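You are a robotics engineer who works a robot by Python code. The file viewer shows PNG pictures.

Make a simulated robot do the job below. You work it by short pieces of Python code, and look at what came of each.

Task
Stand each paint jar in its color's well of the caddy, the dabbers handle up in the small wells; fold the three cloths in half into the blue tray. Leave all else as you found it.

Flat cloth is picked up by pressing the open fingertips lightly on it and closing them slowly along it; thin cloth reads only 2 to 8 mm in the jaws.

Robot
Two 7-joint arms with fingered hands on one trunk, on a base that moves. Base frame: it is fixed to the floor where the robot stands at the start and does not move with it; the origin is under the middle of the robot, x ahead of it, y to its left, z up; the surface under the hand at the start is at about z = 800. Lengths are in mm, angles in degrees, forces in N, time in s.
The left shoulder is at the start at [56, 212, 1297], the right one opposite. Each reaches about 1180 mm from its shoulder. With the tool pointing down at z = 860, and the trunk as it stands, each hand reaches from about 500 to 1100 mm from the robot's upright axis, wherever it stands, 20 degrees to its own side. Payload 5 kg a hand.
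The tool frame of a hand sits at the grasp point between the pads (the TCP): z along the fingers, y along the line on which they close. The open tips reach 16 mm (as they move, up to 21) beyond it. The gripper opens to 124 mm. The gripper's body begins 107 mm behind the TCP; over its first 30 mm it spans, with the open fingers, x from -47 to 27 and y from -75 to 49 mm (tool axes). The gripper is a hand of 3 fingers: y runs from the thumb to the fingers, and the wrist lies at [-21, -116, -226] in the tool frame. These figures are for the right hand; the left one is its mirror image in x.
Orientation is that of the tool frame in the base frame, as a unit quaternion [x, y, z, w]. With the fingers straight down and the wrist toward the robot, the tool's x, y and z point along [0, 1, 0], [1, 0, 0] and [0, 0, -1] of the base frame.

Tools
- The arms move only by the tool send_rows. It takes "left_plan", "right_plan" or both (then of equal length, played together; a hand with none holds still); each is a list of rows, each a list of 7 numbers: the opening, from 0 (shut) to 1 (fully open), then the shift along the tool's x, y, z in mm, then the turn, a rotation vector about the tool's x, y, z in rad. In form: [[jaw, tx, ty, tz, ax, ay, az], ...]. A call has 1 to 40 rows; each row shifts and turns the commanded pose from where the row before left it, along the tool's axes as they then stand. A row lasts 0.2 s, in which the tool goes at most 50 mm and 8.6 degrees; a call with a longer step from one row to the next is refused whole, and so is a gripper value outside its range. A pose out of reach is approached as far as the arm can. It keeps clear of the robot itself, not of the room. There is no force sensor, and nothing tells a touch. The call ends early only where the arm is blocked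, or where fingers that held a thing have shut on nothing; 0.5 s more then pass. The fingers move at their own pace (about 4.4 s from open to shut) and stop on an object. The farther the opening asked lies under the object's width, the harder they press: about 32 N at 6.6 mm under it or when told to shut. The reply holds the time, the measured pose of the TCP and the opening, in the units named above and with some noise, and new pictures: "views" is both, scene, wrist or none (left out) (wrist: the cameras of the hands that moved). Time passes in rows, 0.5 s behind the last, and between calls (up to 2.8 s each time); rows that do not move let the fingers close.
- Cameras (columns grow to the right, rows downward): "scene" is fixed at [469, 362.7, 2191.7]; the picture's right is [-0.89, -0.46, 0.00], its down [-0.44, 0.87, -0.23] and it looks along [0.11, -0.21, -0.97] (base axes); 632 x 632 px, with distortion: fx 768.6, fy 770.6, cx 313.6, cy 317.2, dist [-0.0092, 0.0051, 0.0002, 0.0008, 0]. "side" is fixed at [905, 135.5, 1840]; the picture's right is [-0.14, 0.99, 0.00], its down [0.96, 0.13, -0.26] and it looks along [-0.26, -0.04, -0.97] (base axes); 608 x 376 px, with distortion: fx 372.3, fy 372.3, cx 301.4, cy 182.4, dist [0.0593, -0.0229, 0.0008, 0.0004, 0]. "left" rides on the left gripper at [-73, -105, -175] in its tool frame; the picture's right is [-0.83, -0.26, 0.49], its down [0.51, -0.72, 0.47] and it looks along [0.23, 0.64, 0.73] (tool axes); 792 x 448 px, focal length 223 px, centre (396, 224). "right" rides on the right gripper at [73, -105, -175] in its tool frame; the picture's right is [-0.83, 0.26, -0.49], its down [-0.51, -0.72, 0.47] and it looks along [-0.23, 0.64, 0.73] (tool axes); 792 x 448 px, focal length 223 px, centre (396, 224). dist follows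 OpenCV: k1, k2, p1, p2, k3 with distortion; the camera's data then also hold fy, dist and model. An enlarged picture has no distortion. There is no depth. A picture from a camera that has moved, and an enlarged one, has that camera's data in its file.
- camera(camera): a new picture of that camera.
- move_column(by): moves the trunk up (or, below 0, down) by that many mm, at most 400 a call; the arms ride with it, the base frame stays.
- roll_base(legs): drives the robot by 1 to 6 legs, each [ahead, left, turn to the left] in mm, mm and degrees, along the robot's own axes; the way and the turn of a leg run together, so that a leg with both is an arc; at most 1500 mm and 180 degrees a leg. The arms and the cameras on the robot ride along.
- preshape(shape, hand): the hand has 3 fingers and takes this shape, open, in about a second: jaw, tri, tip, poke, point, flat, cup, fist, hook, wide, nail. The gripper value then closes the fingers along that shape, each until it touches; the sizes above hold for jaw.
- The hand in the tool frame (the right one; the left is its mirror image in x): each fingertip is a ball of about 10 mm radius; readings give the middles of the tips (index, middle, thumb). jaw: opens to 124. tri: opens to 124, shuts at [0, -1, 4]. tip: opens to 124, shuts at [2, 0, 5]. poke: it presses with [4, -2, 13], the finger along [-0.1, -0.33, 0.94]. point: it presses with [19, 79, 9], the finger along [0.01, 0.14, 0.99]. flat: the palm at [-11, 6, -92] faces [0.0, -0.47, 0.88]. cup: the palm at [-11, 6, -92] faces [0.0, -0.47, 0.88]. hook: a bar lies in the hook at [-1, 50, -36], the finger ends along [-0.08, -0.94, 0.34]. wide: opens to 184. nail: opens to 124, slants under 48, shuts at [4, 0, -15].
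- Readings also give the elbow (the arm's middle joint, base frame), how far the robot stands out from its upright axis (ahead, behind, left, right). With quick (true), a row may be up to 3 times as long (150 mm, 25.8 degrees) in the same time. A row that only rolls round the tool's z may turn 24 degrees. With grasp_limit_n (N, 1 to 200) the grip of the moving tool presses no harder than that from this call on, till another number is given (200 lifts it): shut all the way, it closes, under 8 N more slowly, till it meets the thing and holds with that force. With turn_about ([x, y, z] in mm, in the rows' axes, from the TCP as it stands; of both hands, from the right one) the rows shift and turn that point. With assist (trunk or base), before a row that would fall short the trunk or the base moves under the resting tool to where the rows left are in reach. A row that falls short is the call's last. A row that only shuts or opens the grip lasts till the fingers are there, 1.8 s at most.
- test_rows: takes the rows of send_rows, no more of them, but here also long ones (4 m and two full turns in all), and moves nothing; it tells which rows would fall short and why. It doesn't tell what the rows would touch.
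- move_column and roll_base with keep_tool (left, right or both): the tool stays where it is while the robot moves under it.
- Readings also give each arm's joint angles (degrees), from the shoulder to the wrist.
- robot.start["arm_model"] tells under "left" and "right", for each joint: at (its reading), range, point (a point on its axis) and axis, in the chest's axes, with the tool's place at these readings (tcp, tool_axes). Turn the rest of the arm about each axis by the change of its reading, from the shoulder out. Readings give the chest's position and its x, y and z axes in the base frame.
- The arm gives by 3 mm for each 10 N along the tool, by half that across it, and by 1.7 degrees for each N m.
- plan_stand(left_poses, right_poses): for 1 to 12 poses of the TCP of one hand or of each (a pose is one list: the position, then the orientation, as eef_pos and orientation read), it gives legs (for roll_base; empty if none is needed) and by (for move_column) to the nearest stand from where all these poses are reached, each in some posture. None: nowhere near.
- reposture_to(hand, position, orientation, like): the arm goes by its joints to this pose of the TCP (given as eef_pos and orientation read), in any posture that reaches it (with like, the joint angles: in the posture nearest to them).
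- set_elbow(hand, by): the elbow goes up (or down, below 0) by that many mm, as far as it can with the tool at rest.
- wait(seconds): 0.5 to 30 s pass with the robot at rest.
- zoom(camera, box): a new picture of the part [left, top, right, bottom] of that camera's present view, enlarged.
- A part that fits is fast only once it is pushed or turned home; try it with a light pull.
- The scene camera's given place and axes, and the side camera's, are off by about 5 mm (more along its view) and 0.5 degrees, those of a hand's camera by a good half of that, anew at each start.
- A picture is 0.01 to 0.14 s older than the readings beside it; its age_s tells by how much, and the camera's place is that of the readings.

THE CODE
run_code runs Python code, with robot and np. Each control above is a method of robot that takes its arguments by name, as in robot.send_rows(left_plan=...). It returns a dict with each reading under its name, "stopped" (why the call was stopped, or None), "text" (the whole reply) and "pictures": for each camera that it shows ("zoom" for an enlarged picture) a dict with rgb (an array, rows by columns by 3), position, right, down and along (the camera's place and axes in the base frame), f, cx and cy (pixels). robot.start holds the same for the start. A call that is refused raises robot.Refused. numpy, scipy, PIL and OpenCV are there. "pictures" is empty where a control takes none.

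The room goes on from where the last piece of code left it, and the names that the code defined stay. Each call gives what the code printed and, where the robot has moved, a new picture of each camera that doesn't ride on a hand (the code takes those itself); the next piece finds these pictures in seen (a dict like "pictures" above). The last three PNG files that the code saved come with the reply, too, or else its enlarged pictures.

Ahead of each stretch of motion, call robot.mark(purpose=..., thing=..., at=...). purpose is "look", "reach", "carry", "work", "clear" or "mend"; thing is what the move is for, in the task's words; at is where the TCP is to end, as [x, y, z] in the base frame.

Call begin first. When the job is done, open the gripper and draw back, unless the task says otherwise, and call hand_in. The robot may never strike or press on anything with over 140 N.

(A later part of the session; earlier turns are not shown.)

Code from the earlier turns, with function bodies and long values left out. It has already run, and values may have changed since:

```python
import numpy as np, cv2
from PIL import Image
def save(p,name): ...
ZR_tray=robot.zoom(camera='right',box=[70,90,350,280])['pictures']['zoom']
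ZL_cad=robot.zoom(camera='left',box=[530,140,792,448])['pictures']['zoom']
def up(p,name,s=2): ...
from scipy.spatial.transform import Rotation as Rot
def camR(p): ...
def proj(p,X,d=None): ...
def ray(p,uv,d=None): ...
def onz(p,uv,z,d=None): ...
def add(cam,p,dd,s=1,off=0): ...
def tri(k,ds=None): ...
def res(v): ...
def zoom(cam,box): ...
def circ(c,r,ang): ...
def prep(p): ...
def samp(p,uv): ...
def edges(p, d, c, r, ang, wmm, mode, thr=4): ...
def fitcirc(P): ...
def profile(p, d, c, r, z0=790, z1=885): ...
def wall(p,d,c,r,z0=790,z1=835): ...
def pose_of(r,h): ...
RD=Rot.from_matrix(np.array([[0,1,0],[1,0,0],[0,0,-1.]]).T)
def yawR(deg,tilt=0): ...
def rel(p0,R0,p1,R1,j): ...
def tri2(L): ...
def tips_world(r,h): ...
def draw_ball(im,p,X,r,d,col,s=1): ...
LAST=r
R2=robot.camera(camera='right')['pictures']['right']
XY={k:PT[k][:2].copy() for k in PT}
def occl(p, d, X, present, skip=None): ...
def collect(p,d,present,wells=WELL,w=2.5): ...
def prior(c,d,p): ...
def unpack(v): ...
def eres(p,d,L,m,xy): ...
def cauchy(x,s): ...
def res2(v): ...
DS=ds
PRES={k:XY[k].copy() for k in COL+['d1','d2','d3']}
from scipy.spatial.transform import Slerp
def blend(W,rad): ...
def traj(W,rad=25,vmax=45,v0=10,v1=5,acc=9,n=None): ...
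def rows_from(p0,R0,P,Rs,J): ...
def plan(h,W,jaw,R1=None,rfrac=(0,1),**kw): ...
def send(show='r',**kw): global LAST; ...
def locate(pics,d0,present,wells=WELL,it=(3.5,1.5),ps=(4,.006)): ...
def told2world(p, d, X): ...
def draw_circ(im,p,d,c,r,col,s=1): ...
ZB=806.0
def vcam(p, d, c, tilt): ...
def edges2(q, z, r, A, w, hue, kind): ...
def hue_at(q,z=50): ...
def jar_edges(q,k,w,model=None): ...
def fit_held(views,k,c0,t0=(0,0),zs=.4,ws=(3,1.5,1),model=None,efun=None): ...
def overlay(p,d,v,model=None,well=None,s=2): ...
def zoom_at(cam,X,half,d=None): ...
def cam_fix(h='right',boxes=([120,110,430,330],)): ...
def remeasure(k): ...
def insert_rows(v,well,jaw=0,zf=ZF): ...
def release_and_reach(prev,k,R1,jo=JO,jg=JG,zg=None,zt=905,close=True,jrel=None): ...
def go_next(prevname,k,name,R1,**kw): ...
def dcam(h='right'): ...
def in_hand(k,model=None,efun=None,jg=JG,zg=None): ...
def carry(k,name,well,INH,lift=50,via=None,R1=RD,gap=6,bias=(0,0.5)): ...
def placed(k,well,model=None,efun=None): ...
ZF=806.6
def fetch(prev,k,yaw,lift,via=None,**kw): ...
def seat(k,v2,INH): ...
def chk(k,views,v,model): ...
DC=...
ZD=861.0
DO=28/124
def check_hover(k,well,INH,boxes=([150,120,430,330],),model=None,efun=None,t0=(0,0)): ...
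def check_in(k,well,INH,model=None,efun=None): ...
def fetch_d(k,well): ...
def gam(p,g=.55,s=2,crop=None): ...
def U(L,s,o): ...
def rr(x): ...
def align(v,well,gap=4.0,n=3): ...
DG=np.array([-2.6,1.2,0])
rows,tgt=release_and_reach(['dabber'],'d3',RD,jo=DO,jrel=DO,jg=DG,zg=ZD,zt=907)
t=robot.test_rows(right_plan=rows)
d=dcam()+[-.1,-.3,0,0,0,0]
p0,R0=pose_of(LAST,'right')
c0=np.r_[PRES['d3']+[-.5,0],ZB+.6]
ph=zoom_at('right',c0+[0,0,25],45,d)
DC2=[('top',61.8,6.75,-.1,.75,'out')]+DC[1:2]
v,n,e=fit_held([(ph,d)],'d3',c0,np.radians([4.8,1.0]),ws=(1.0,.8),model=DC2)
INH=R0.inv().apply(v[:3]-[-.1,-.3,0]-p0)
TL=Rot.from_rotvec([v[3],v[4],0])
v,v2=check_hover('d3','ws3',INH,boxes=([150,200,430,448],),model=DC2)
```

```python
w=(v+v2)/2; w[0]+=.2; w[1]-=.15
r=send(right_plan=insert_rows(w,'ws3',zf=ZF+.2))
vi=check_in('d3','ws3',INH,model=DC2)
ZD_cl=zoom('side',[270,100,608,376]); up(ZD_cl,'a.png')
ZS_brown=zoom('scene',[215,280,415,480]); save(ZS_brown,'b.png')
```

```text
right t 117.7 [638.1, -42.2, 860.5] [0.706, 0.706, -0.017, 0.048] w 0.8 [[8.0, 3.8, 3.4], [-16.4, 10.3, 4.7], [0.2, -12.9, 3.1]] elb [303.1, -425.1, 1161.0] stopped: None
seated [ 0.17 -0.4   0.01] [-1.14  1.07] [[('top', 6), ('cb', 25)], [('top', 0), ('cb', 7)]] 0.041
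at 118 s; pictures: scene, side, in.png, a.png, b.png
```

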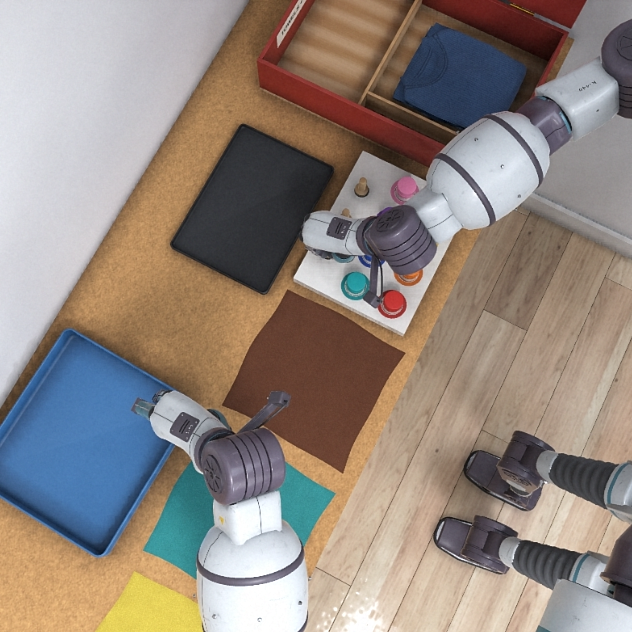

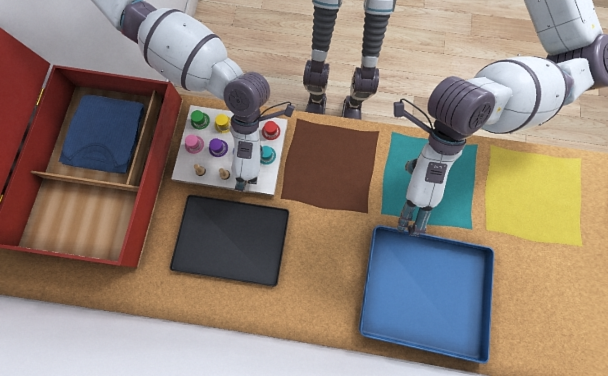

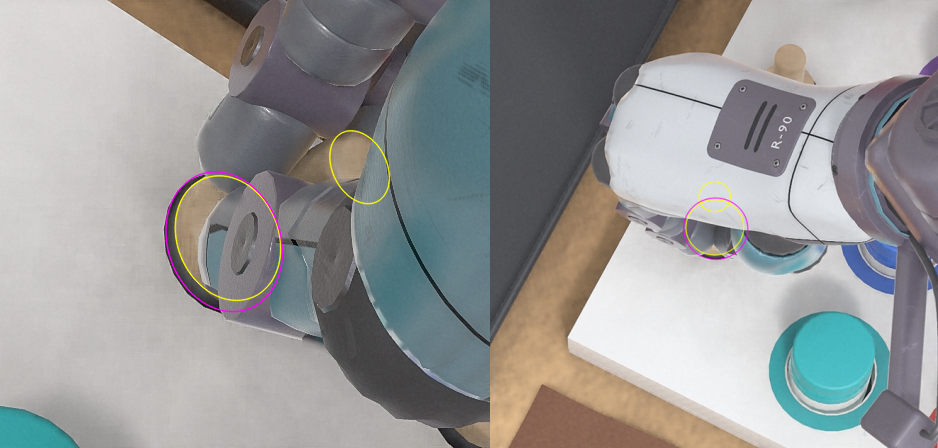

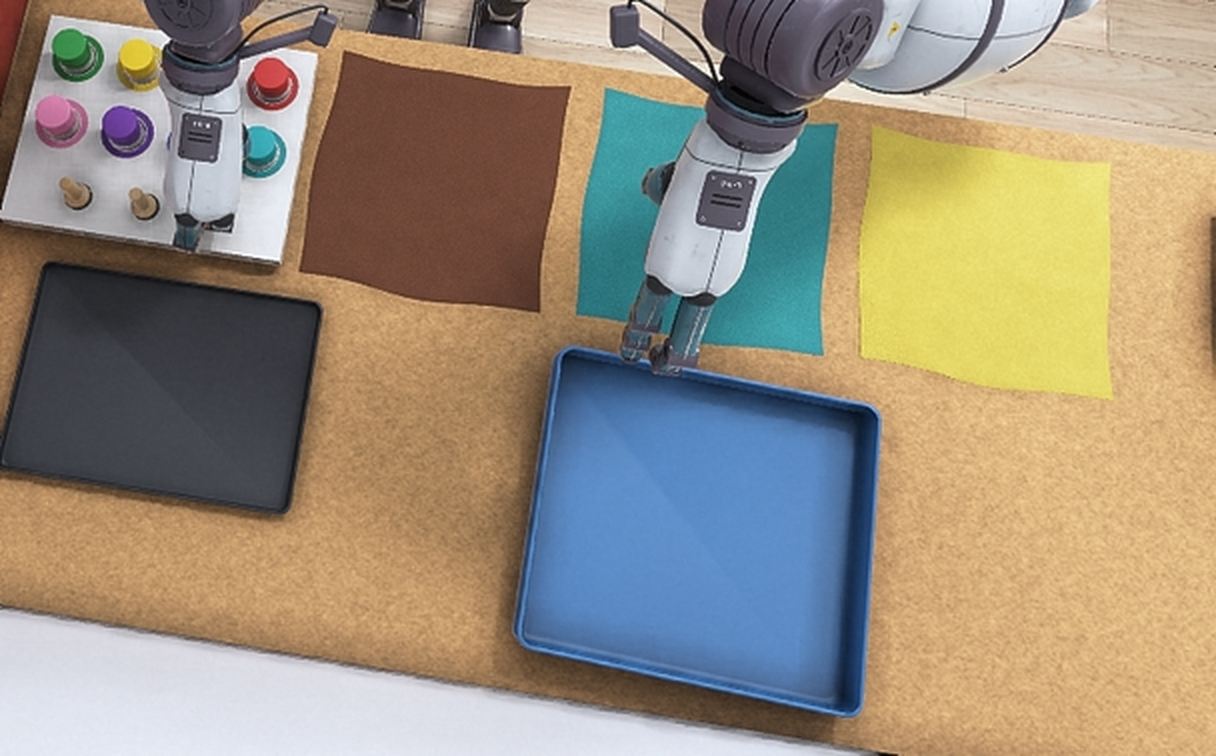

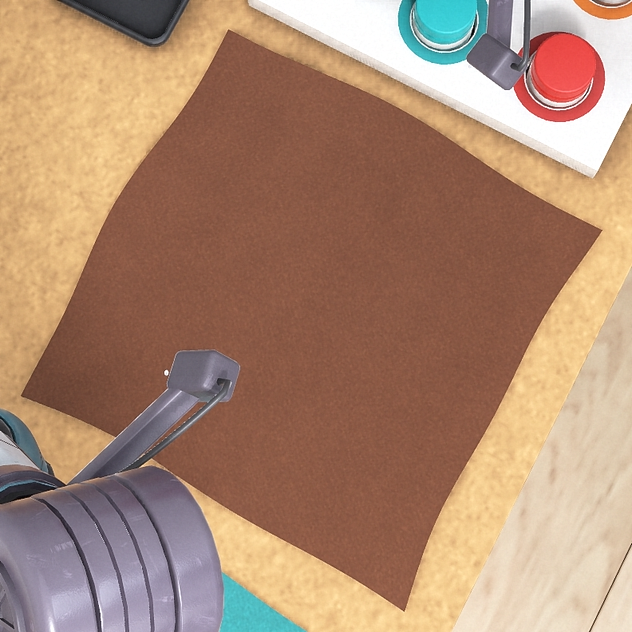

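```python
HL=robot.camera(camera='left')['pictures']['left']; HR=robot.camera(camera='right')['pictures']['right']
Image.fromarray(np.vstack([HL['rgb'],HR['rgb']])).save('a.png')
ZS_bt=zoom('scene',[0,315,250,565]); ZD_bt=zoom('side',[345,215,510,375]); 
up(ZS_bt,'b.png',2); up(ZD_bt,'c.png',2)
for n,a,b in (('far-right',(229,30),(301,271)),('near-right',(602,231),(342,51)),('near-left',(405,611),(570,87)),('far-left',(21,396),(540,311))):
    print(n,*tri2([(ZS_brown,DS['S'],a),(ZD_cl,DS['D'],np.array(b)/2)]),onz(ZS_brown,a,803,DS['S']))
print(tri2([(ZS_brown,DS['S'],(229,30)),(ZL_cad,DS['L'],(414,192)),(ZR_tray,DS['R'],(87,258.5))]))
```

```text
far-right [677.24  43.44 805.54] 0.9010026290050304 [[677.33  41.99 803.  ]]
near-right [426.23  49.52 796.41] 0.6548039890465869 [[426.63  51.63 803.  ]]
near-left [432.78 299.05 796.93] 0.047772071659090073 [[432.95 299.37 803.  ]]
far-left [683.75 290.05 804.39] 0.38374316301442496 [[684.16 290.31 803.  ]]
(array([677.54,  41.42, 800.45]), np.float64(0.633167733500247))
at 118 s; pictures: a.png, b.png, c.png
```

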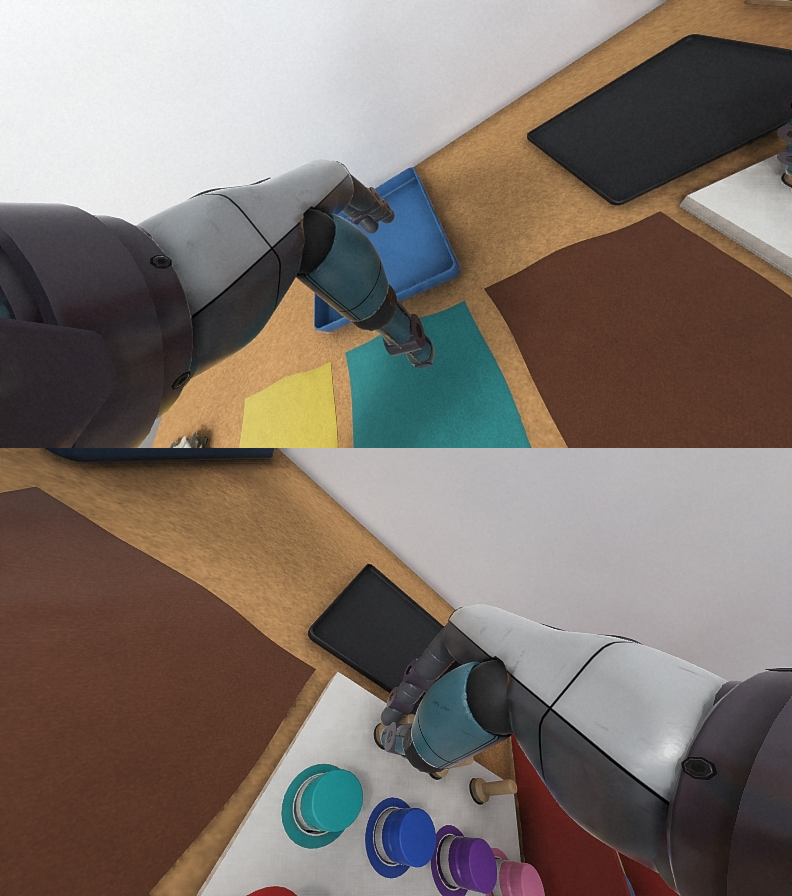

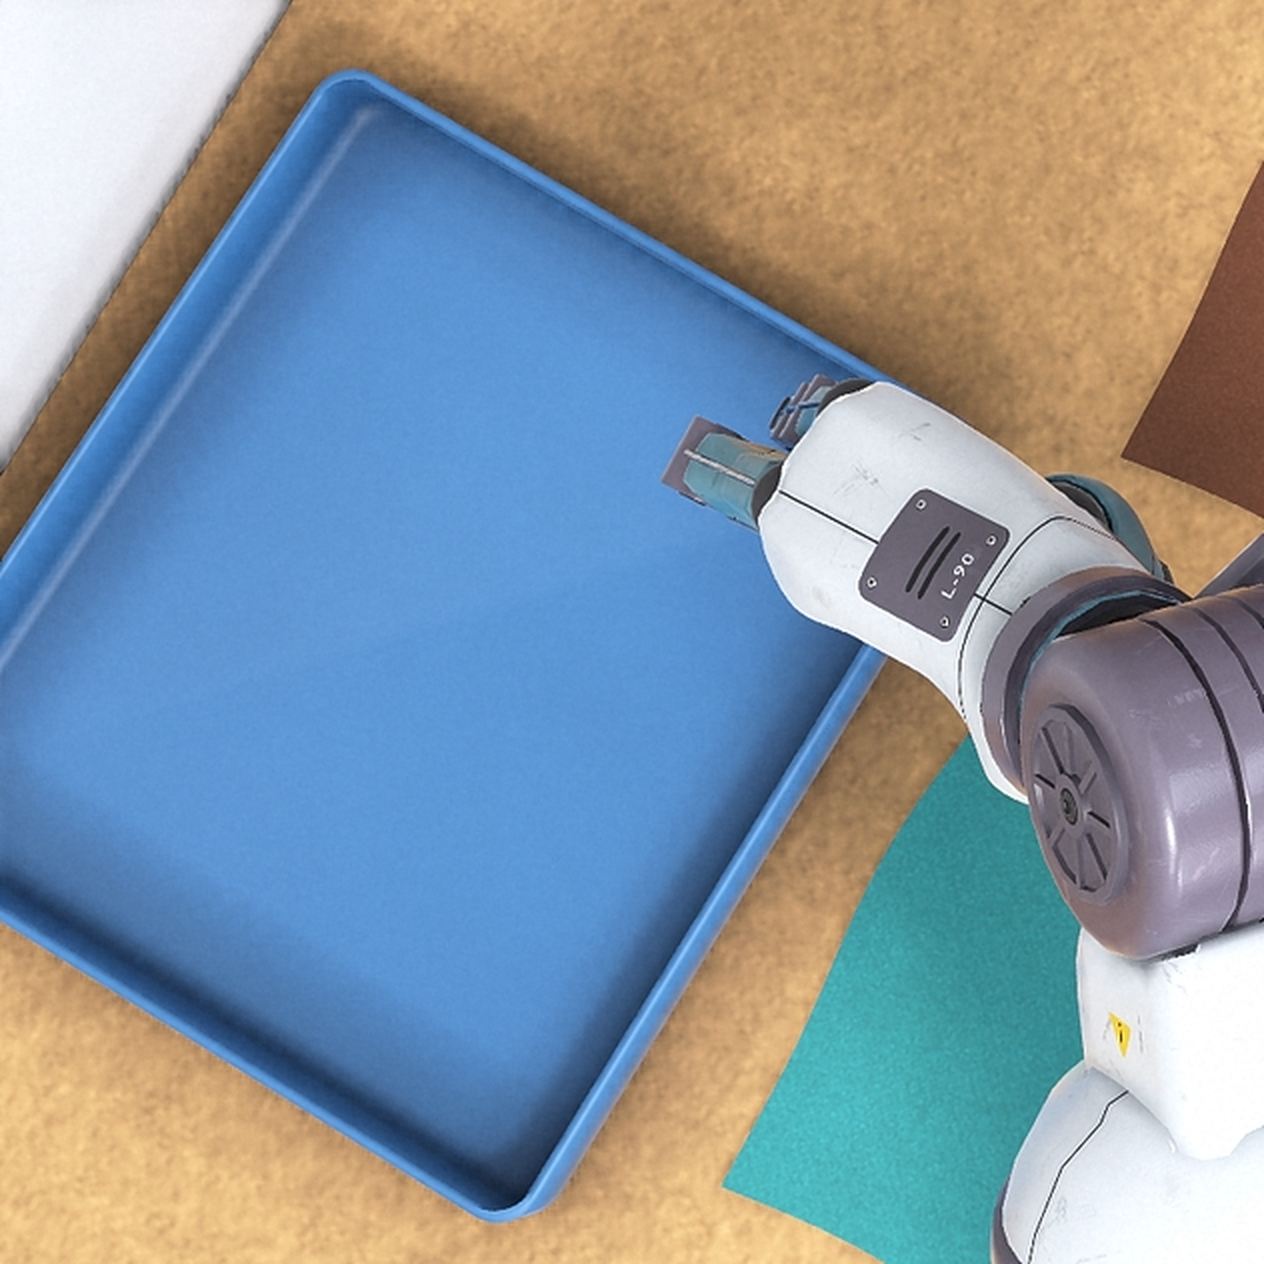

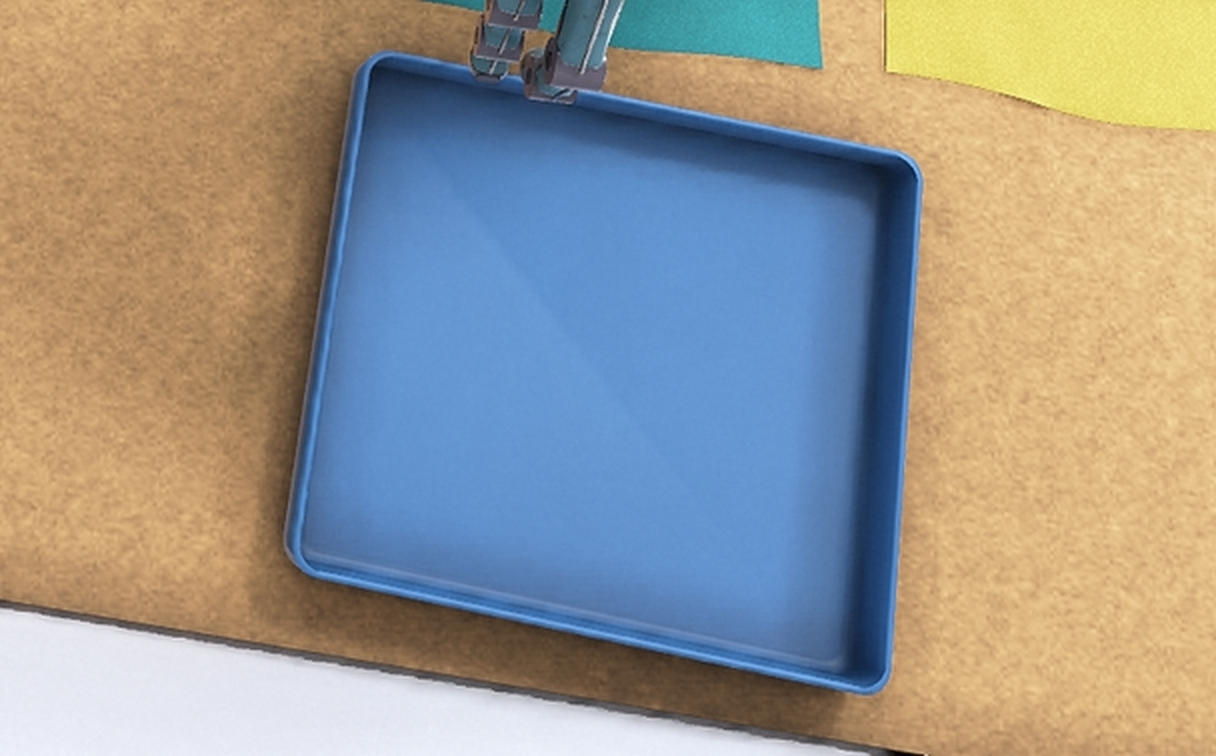

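```python
dL=DS['L']; dR=dcam()+[.3,-.8,0,0,0,0]
print('brown FR',tri2([(ZS_brown,DS['S'],(229,30)),(HL,dL,(660,211.5)),(HR,dR,(316,221))]))
print('brown FL',tri2([(ZS_brown,DS['S'],(21,396)),(HL,dL,(484,288)),(HR,dR,(37,38.5))]))
print('teal FL',tri2([(ZS_bt,DS['S'],(361,593)),(HL,dL,(345.5,352.5)),(ZD_bt,DS['D'],(411.5,34.5))]))
print('yellow FR',tri2([(HL,dL,(330.5,362)),(ZD_bt,DS['D'],(443.5,35.5))]))
print('rim far-right',tri2([(ZS_bt,DS['S'],(174,35)),(ZD_bt,DS['D'],(150,285)),(HL,dL,(414,167)),(R2,DS['R'],(213,62))]))
print('rim near-left',tri2([(ZS_bt,DS['S'],(251,610)),(ZD_bt,DS['D'],(456,80)),(HL,dL,(314,328))]))
ZR_=831
def line(P):
    c=P.mean(0); u=np.linalg.svd(P-c)[2][0]; return c,u
for z in (826,831,836):
    print(z,'S',onz(ZS_bt,np.array([(380,85),(860,378),(320,95),(5,560),(530,1200),(860,660),(470,1205),(10,905)])/2,z,DS['S'])[:,:2].round(1).tolist())
    print(z,'D',onz(ZD_bt,np.array([(370,75),(303,545),(320,572),(860,686),(882,670),(916,185),(895,157),(395,59)])/2,z,DS['D'])[:,:2].round(1).tolist())
print('wall foot',onz(ZD_bt,[(0,301),(420,375)],801,DS['D']),onz(ZS_bt,[(145,0),(0,238)],801,DS['S']))
CL={}
for n,uv in dict(brown=[(342,51),(570,87),(540,311),(301,271)],teal=[(606,88),(838,124),(823,355),(578,314)],yellow=[(873,127),(1110,163),(1113,399),(861,356)]).items():
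    CL[n]=onz(ZD_cl,np.array(uv)/2,802,DS['D'])[:,:2]; print(n,CL[n].round(1).tolist(),CL[n].mean(0))
```

```text
brown FR (array([677.75,  41.92, 801.34]), np.float64(0.37614671314400633))
brown FL (array([684.67, 289.96, 802.06]), np.float64(0.6886225970889374))
teal FL (array([687.52, 575.3 , 800.91]), np.float64(0.4137074681278499))
yellow FR (array([683.33, 612.22, 801.52]), np.float64(0.13438841725508918))
rim far-right (array([994.99, 295.02, 837.02]), np.float64(3.8226831221515623))
rim near-left (array([740.48, 609.21, 844.26]), np.float64(2.5431968912293406))
826 S [[984.5, 294.0], [777.0, 308.7], [1002.0, 307.0], [1014.1, 501.0], [739.6, 604.7], [728.3, 395.6], [757.0, 615.3], [949.3, 601.1]]
826 D [[732.8, 312.3], [985.5, 300.2], [997.4, 310.3], [1012.0, 592.1], [1002.7, 603.2], [750.2, 617.7], [736.4, 605.9], [721.7, 325.5]]
831 S [[982.6, 294.2], [775.9, 308.9], [1000.0, 307.2], [1012.1, 500.5], [738.6, 603.8], [727.4, 395.5], [755.9, 614.4], [947.5, 600.2]]
831 D [[733.6, 311.4], [985.1, 299.3], [996.9, 309.5], [1011.4, 589.8], [1002.2, 600.9], [751.0, 615.3], [737.2, 603.6], [722.6, 324.5]]
836 S [[980.7, 294.5], [774.7, 309.1], [998.1, 307.4], [1010.2, 500.0], [737.6, 603.0], [726.4, 395.4], [754.9, 613.5], [945.8, 599.4]]
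836 D [[734.4, 310.6], [984.6, 298.5], [996.5, 308.6], [1010.9, 587.6], [1001.7, 598.6], [751.7, 612.9], [738.0, 601.3], [723.5, 323.6]]
wall foot [[1039.52  146.34  801.  ]
 [1047.38  593.71  801.  ]] [[1040.24  280.    801.  ]
 [1041.75  478.7   801.  ]]
brown [[428.5, 49.4], [435.1, 298.2], [683.1, 290.1], [676.8, 44.0]] [555.87 170.4 ]
teal [[430.7, 336.6], [436.5, 584.1], [686.9, 574.7], [680.6, 328.4]] [558.66 455.94]
yellow [[434.6, 621.0], [439.5, 868.1], [689.6, 859.5], [682.4, 612.3]] [561.54 740.23]
at 118 s; pictures: none, as the robot has not moved
```

```python
def frame(c):
    # corners: near-right, near-left, far-left, far-right -> centre and yaw
    u=((c[3]-c[0])+(c[2]-c[1])); v=((c[1]-c[0])+(c[2]-c[3])); a=(np.arctan2(u[1],u[0])+np.arctan2(-v[0],v[1]))/2
    return c.mean(0),np.degrees(a)
for n in CL: print(n,*frame(CL[n]))
HALF=94; YO=10
def pair(c,yaw,z,tilt=0,half=None):
    half=half or HALF; Q=Rot.from_euler('z',yaw,degrees=True); out={}
    for h,s in (('left',1),('right',-1)):
        R=Rot.from_euler('z',yaw,degrees=True)*Rot.from_euler('y',-tilt,degrees=True)*Rot.from_euler('z',-s*YO,degrees=True)*RD
        out[h]=(np.r_[c,z]+Q.apply([0,s*half,0]),R)
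    return out
def test_pairs(seq):
    pl={}
    for h in ('left','right'):
        p0,R0=pose_of(LAST,h); pl[h+'_plan']=rows_from(p0,R0,[s[h][0] for s in seq],[s[h][1] for s in seq],[.4]*len(seq))
    return robot.test_rows(**pl)['text']
cb,yb=frame(CL['brown'])
print(test_pairs([pair(cb,yb,910),pair(cb,yb,813),pair(cb,yb,975)]))
print(test_pairs([pair(cb,yb,910),pair(cb,yb,975),pair([950,170],-3,975,20),pair([950,170],-3,915,20),pair([840,170],-3,825,40)]))
print(test_pairs([pair(cb,yb,910),pair(cb+[0,140],yb,910),pair(cb+[0,140],yb,813),pair(cb+[0,140],yb,975),pair([950,30],-3,975,20),pair([950,30],-3,915,20),pair([840,30],-3,825,40)]))
```

```text
brown [555.87 170.4 ] -1.5190599368610445
teal [558.66 455.94] -1.710190269990217
yellow [561.54 740.23] -1.6992244815475848
every row is in reach
left fingertips at the last pose, as now bent (base frame): [[626.0, 241.0, 971.0], [631.0, 266.0, 970.0], [488.0, 279.0, 973.0]]
right fingertips at the last pose, as now bent (base frame): [[555.0, 85.0, 969.0], [564.0, 62.0, 968.0], [539.0, 74.0, 970.0]]
right hand would fall short: row 5 (row 5: joint 5 at its end (1 is at the shoulder); short by 123.0 mm and 17.0 degrees; another posture of the arm reaches the last pose; with assist the robot looks for a place from which the rows are in reach)
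left fingertips at the last pose, as now bent (base frame): [[899.0, 240.0, 865.0], [904.0, 264.0, 867.0], [792.0, 279.0, 777.0]]
right fingertips at the last pose, as now bent (base frame): [[840.0, 85.0, 823.0], [847.0, 62.0, 829.0], [827.0, 75.0, 814.0]]
right hand would fall short: row 7 (row 7: joint 5 at its end (1 is at the shoulder); short by 111.0 mm and 15.0 degrees; another posture of the arm reaches the last pose; with assist the robot looks for a place from which the rows are in reach)
left fingertips at the last pose, as now bent (base frame): [[899.0, 100.0, 865.0], [904.0, 124.0, 867.0], [792.0, 139.0, 777.0]]
right fingertips at the last pose, as now bent (base frame): [[840.0, -55.0, 823.0], [847.0, -78.0, 829.0], [827.0, -65.0, 814.0]]
at 118 s; pictures: scene, side
```

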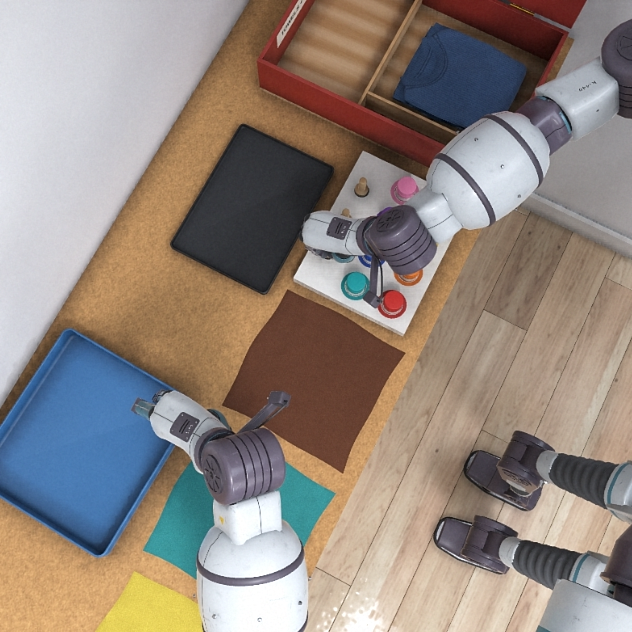

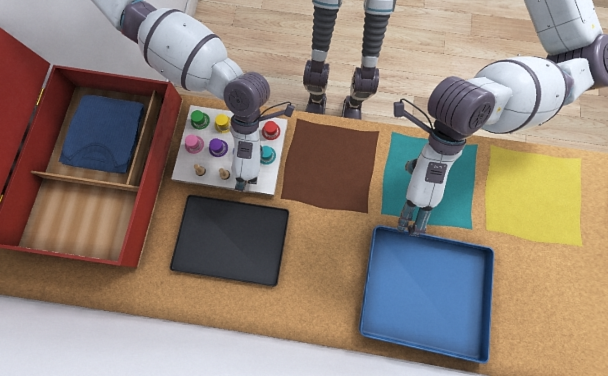

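```python
def short(t): return t.split('\n')[0][:170]
for yo in (10,5):
    YO=yo
    for y in (170,30):
        for t in (15,22,30):
            print(yo,y,t,short(test_pairs([pair(cb,yb,910),pair(cb,yb,975),pair([950,y],-3,975,t/2),pair([950,y],-3,915,t/2),pair([840,y],-3,825,t)])))
YO=10
for y in (170,30):
    for t in (-20,-30,-40):
        print(y,t,short(test_pairs([pair(cb,yb,910),pair(cb,yb,975),pair([780,y],-3,975,t/3),pair([780,y],-3,915,t/2),pair([900,y],-3,825,t)])))
```

```text
10 170 15 every row is in reach
10 170 22 right hand would fall short: row 5 (row 5: joint 5 at its end (1 is at the shoulder); short by 44.0 mm and 3.0 degrees; another posture of the arm reaches the last pose; 
10 170 30 right hand would fall short: row 5 (row 5: joint 5 at its end (1 is at the shoulder); short by 89.0 mm and 9.0 degrees; another posture of the arm reaches the last pose; 
10 30 15 every row is in reach
10 30 22 right hand would fall short: row 5 (row 5: joint 5 at its end (1 is at the shoulder); short by 30.0 mm and 2.0 degrees; another posture of the arm reaches the last pose; 
10 30 30 right hand would fall short: row 5 (row 5: joint 5 at its end (1 is at the shoulder); short by 65.0 mm and 7.0 degrees; another posture of the arm reaches the last pose; 
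5 170 15 every row is in reach
5 170 22 right hand would fall short: row 5 (row 5: joint 3, 5 at its end (1 is at the shoulder); short by 25.0 mm and 3.0 degrees; another posture of the arm reaches the last pos
5 170 30 right hand would fall short: row 5 (row 5: joint 5 at its end (1 is at the shoulder); short by 80.0 mm and 8.0 degrees; another posture of the arm reaches the last pose; 
5 30 15 every row is in reach
5 30 22 right hand would fall short: row 5 (row 5: joint 5 at its end (1 is at the shoulder); short by 42.0 mm and 3.0 degrees; another posture of the arm reaches the last pose; 
5 30 30 right hand would fall short: row 5 (row 5: joint 5 at its end (1 is at the shoulder); short by 83.0 mm and 9.0 degrees; another posture of the arm reaches the last pose; 
170 -20 every row is in reach
170 -30 every row is in reach
170 -40 left hand would fall short: row 5 (row 5: the arm is stretched; short by 16.0 mm and 2.0 degrees; the last pose is in reach with the trunk moved by -50.0 mm; with assist 
30 -20 every row is in reach
30 -30 every row is in reach
30 -40 left hand would fall short: row 5 (row 5: the arm is stretched; short by 31.0 mm and 4.0 degrees; the last pose is in reach with the trunk moved by -100.0 mm; with assist
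at 118 s; pictures: scene, side
```

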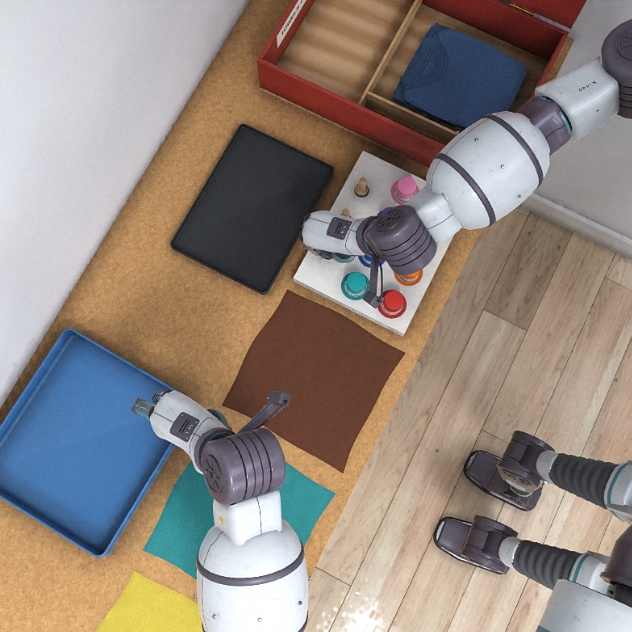

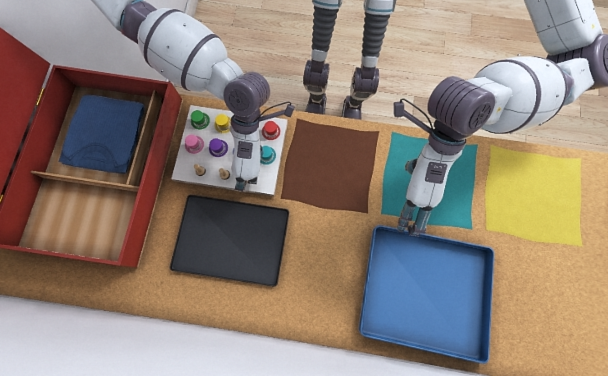

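```python
PRES['d3']=XY['ws3'].copy(); JC_=50/124; YO=10; HALF=94
def both_plan(Wd,Rd,jaw,rad=35,rot=(0.1,0.85),n=None,**kw):
    st={h:pose_of(LAST,h) for h in Wd}
    N=max([len(traj([st[h][0]]+list(Wd[h]),rad=rad,**kw)[0]) for h in Wd]+[n or 1]+[int(np.ceil(np.degrees((st[h][1].inv()*Rd[h]).magnitude())/7.5/(rot[1]-rot[0]))) for h in Wd])
    out={}
    for h in Wd:
        P,u=traj([st[h][0]]+list(Wd[h]),rad=rad,n=N,**kw); sl=Slerp([0,1],Rot.concatenate([st[h][1],Rd[h]]))
        f=np.clip((np.arange(1,N+1)/N-rot[0])/(rot[1]-rot[0]),0,1)
        J=[jaw(h,i,P[i]) for i in range(N)] if callable(jaw) else [jaw]*N
        out[h+'_plan']=rows_from(*st[h],P,[sl(float(x)) for x in f],J)
    return out
G=pair(cb+[0.8,0],yb,826,tilt=1.2)
p0,R0=pose_of(LAST,'right')
robot.mark(purpose='clear',thing='dabber',at=[float(p0[0]),float(p0[1]),915.])
send(right_plan=[[DO,0,0,0,0,0,0]],grasp_limit_n=200)
pl=both_plan({'right':[np.r_[p0[:2],918],np.r_[G['right'][0][:2],918],G['right'][0]],'left':[np.r_[G['left'][0][:2],900],G['left'][0]]},{h:G[h][1] for h in G},lambda h,i,p: DO if (h=='right' and i<3) else JC_,rad=28,n=14,rot=(.25,.85))
print(short(robot.test_rows(**pl)['text']))
robot.mark(purpose='reach',thing='brown cloth',at=[float(x) for x in G['right'][0]])
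r=send(**pl); print(G['left'][0],G['right'][0])
HL=robot.camera(camera='left')['pictures']['left']; HR=robot.camera(camera='right')['pictures']['right']
Image.fromarray(np.vstack([HL['rgb'],HR['rgb']])).save('a.png')
```

```text
right t 119.0 [637.9, -42.2, 859.1] [0.706, 0.706, -0.017, 0.048] w 28.9 [[7.6, 23.7, 4.8], [-16.2, 24.3, 5.4], [0.1, -25.6, 2.9]] elb [303.1, -425.2, 1160.0] stopped: None
every row is in reach
left t 122.2 [559.1, 264.0, 826.2] [0.774, 0.633, 0.009, 0.007] w 50.4 [[-8.5, 33.7, 5.4], [14.9, 34.0, 5.1], [-0.5, -35.8, 2.9]] elb [242.8, 697.0, 984.1] stopped: None
right t 122.2 [553.7, 75.9, 825.5] [0.652, 0.758, 0.008, 0.012] w 50.2 [[7.6, 34.8, 5.0], [-15.6, 33.6, 4.7], [0.0, -36.5, 2.7]] elb [327.0, -386.0, 1112.0] stopped: None
[559.16 264.37 826.  ] [554.18  76.43 826.  ]
at 122 s; pictures: scene, side, a.png
```

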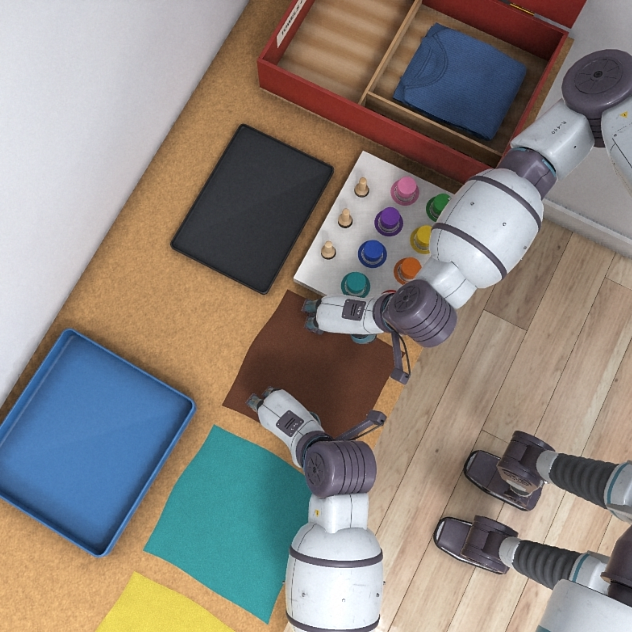

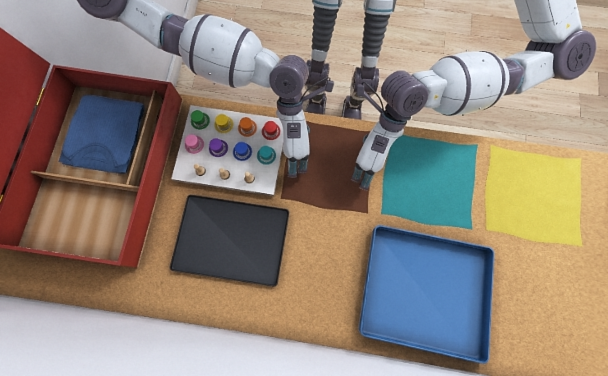

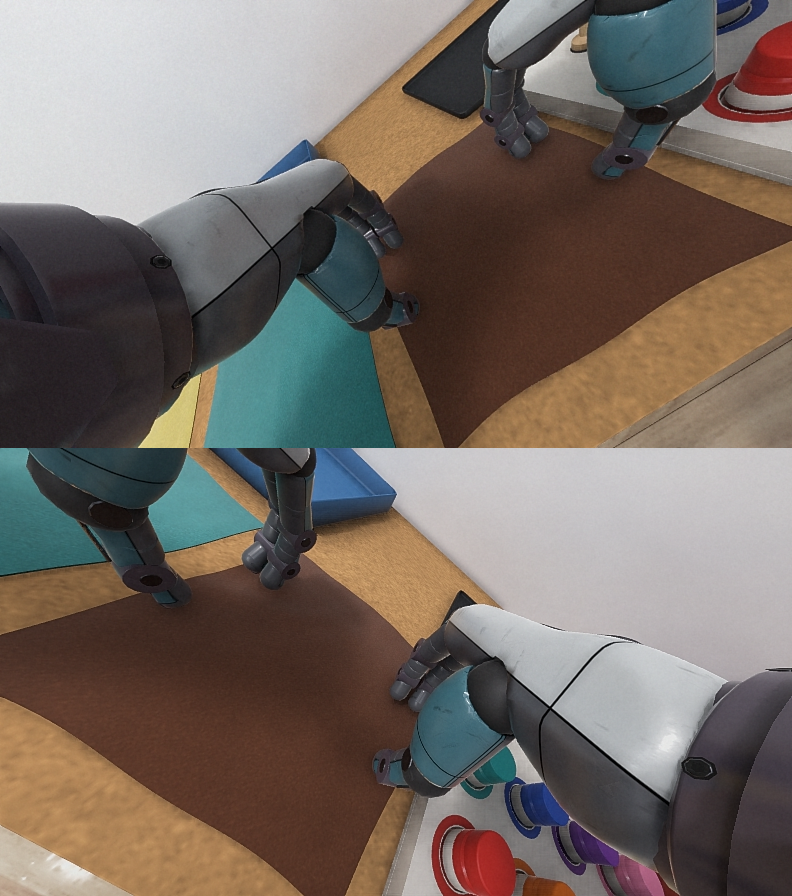

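```python
ims=[]
for cam,oth,box in (('left','right',[470,90,660,197]),('right','left',[130,70,320,177])):
    p=zoom(cam,box); d=dcam(cam); im=(255*(p['rgb']/255)**.5).astype(np.uint8).copy()
    for X in tips_world(LAST,oth): draw_ball(im,p,X,10,d,(255,255,0))
    ims.append(im)
Image.fromarray(np.vstack(ims)).save('a.png')
for cam,H in (('left',HL),('right',HR)): print(cam,proj(H,np.c_[CL['brown'],[801.5]*4],dcam(cam)))
print(tips_world(LAST,'left'),tips_world(LAST,'right'))
```

```text
left [[799.83 225.06]
 [446.57 449.36]
 [354.66 226.19]
 [493.64 111.73]]
right [[339.48 472.18]
 [-78.55 211.35]
 [294.02  99.05]
 [441.12 223.28]]
[[590.56 248.98 821.51]
 [595.49 271.86 821.93]
 [523.99 270.62 822.5 ]] [[587.1   88.6  821.41]
 [589.37  65.48 821.86]
 [517.7   70.43 821.79]]
at 122 s; pictures: a.png
```

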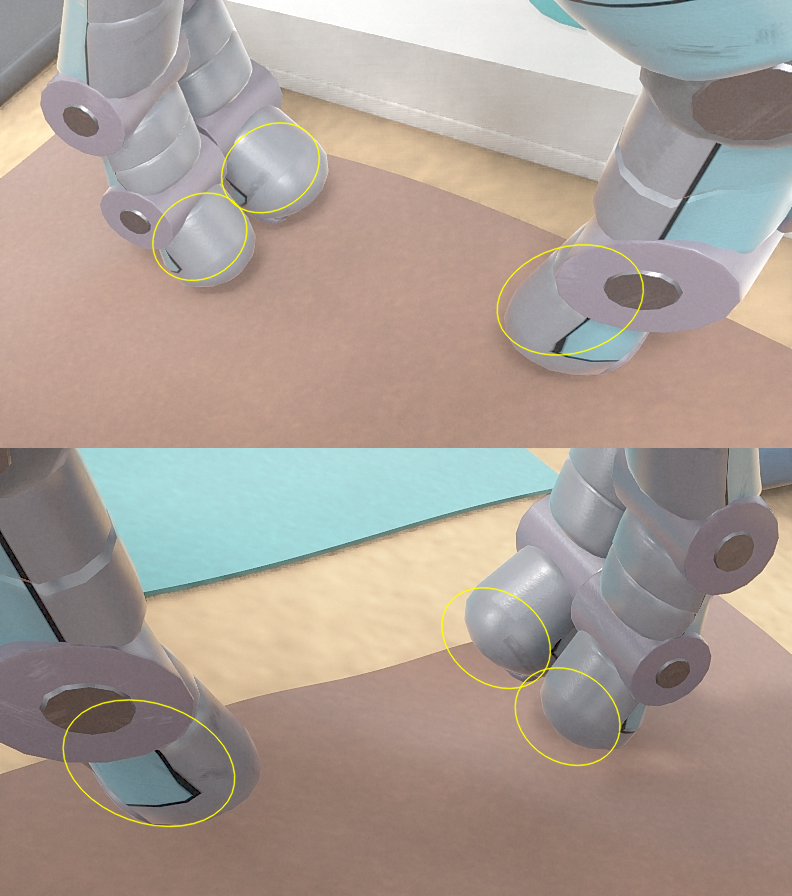

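```python
CORR={'left':np.array([-4.,0,-1.5]),'right':np.array([1.5,0,1.0])}
G=pair(cb+[0.8,0],yb,813,tilt=1.2)
pl={}
for h in G:
    p0,R0=pose_of(LAST,h); t=G[h][0]+CORR[h]
    P=[np.r_[t[:2],t[2]+7],np.r_[t[:2],t[2]+3],t,t]; pl[h+'_plan']=rows_from(p0,R0,P,[G[h][1]]*4,[JC_]*4); print(h,t)
r=send(**pl)
def cross(name='a.png',g=.55):
    ims=[]
    for cam,oth in (('left','right'),('right','left')):
        p=zoom_at(cam,pose_of(LAST,oth)[0]+[0,0,-5],60,dcam(cam)); ims.append((255*(p['rgb']/255)**g).astype(np.uint8))
    Image.fromarray(np.vstack(ims)).save(name)
cross()
```

```text
left [555.16 264.37 811.5 ]
right [555.68  76.43 814.  ]
left t 123.3 [554.7, 264.4, 813.0] [0.774, 0.633, 0.008, 0.006] w 50.4 [[-8.5, 33.7, 5.4], [14.9, 34.0, 5.1], [-0.5, -35.8, 2.9]] elb [236.1, 696.9, 980.0] stopped: None
right t 123.3 [555.7, 76.8, 818.8] [0.651, 0.759, 0.004, 0.006] w 50.8 [[7.6, 34.8, 5.0], [-15.6, 33.6, 4.7], [-1.3, -36.1, 3.7]] elb [327.9, -384.0, 1109.9] stopped: None
at 123 s; pictures: scene, side, a.png
```

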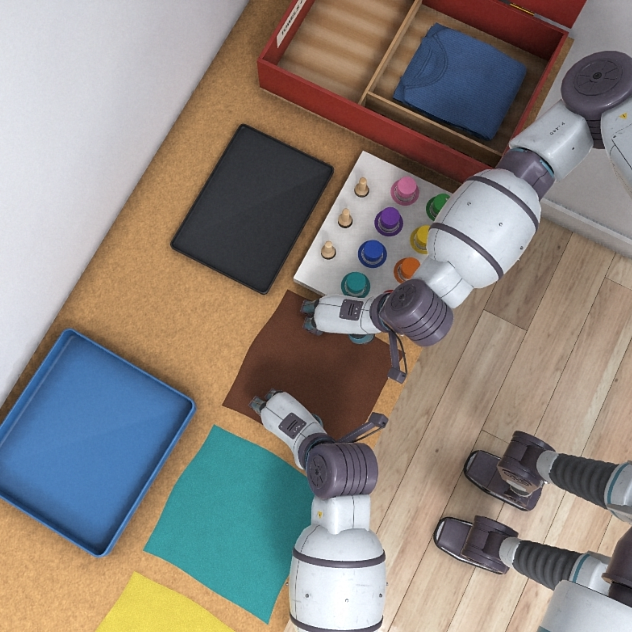

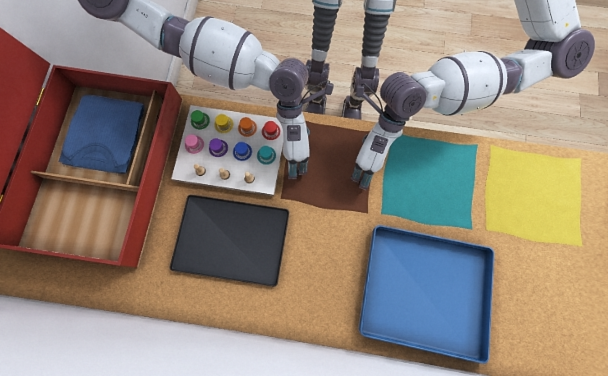

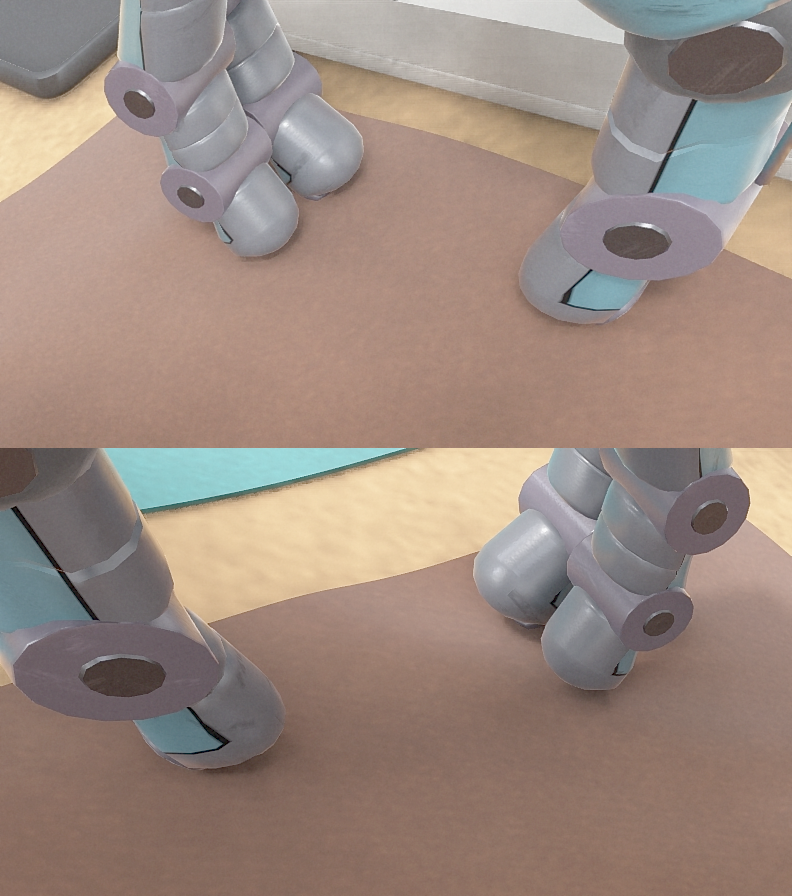

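```python
robot.mark(purpose='work',thing='brown cloth',at=[float(x) for x in LAST['right_eef_pos']])
def close_rows(dz,w0=50):
    ws=list(np.arange(w0-4,12,-4.))+[0,0]
    return [[w0/124,0,0,dz,0,0,0]]+[[float(w)/124,0,0,0,0,0,0] for w in ws]
r=send(left_plan=close_rows(1.3),right_plan=close_rows(-1.8))
cross()
save(zoom('side',[265,105,395,225]),'b.png')
```

```text
left t 129.4 [554.1, 264.4, 812.5] [0.774, 0.633, 0.008, 0.007] w 0.0 [[-7.9, 4.5, 4.7], [14.2, 1.8, 3.4], [0.5, -5.7, 2.7]] elb [235.2, 697.1, 980.1] stopped: None
right t 129.4 [555.3, 77.9, 818.1] [0.651, 0.759, 0.007, 0.007] w 1.2 [[3.3, 8.1, 3.2], [-15.7, 6.8, 3.1], [-2.6, -2.3, 0.0]] elb [326.9, -383.9, 1109.0] stopped: None
at 129 s; pictures: scene, side, a.png, b.png
```

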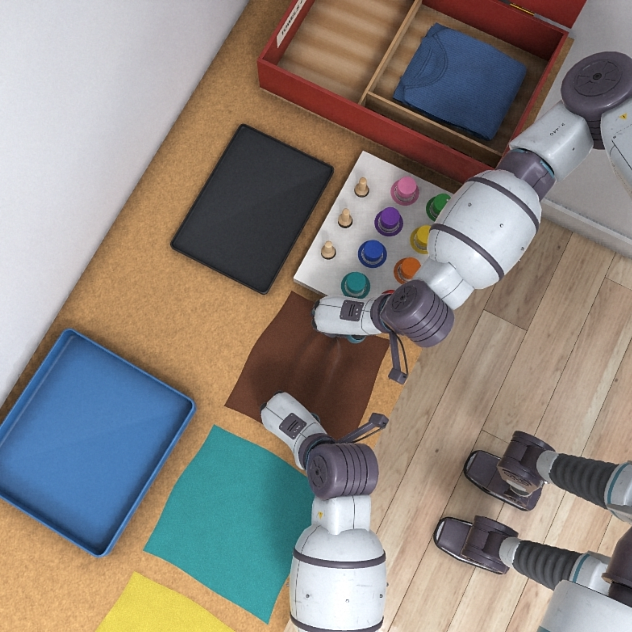

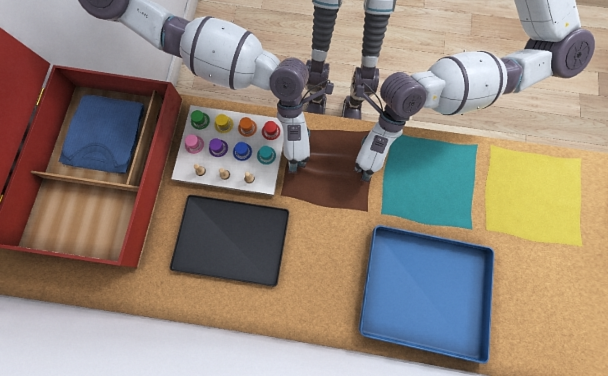

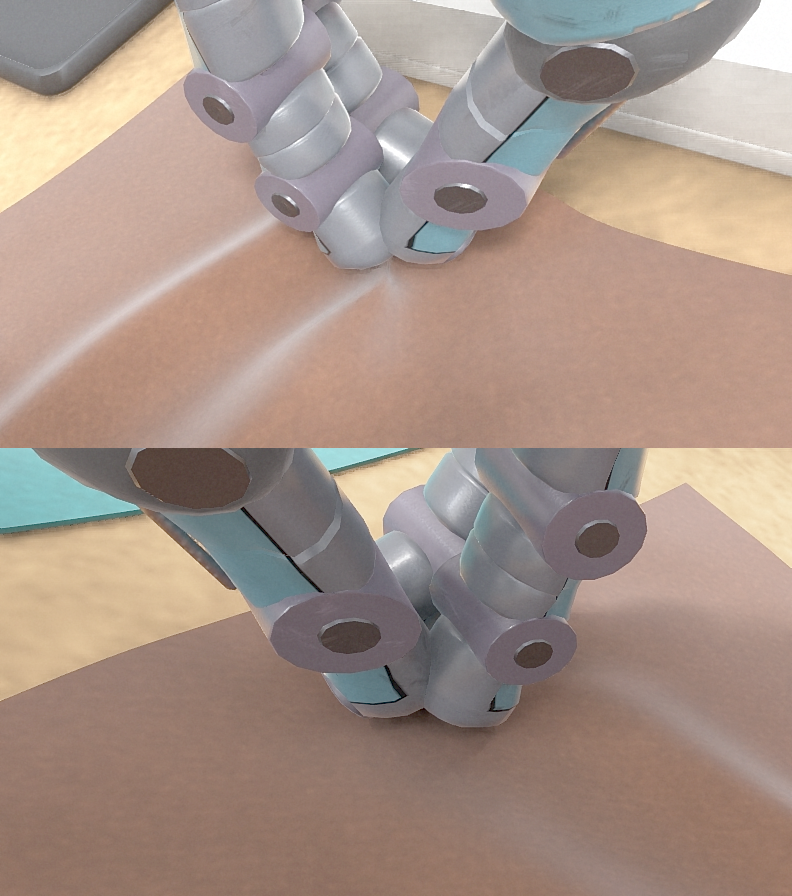

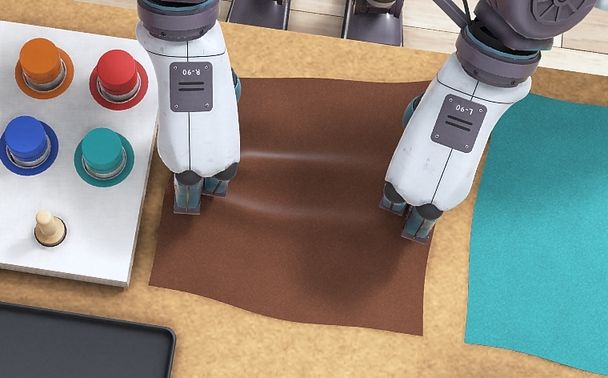

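```python
ims=[]
for cam in ('left','right'):
    p=zoom_at(cam,pose_of(LAST,cam)[0]+[0,0,-8],55,dcam(cam)); ims.append((255*(p['rgb']/255)**.5).astype(np.uint8))
Image.fromarray(np.vstack(ims)).save('a.png')
ZS=zoom('scene',[215,280,415,480]); Image.fromarray(gam(ZS,.7,2)).save('b.png')
HL=robot.camera(camera='left')['pictures']['left']; HR=robot.camera(camera='right')['pictures']['right']
Image.fromarray(np.vstack([gam(HL,.6,1),gam(HR,.6,1)])).save('c.png')
```

```text
at 129 s; pictures: a.png, b.png, c.png
```

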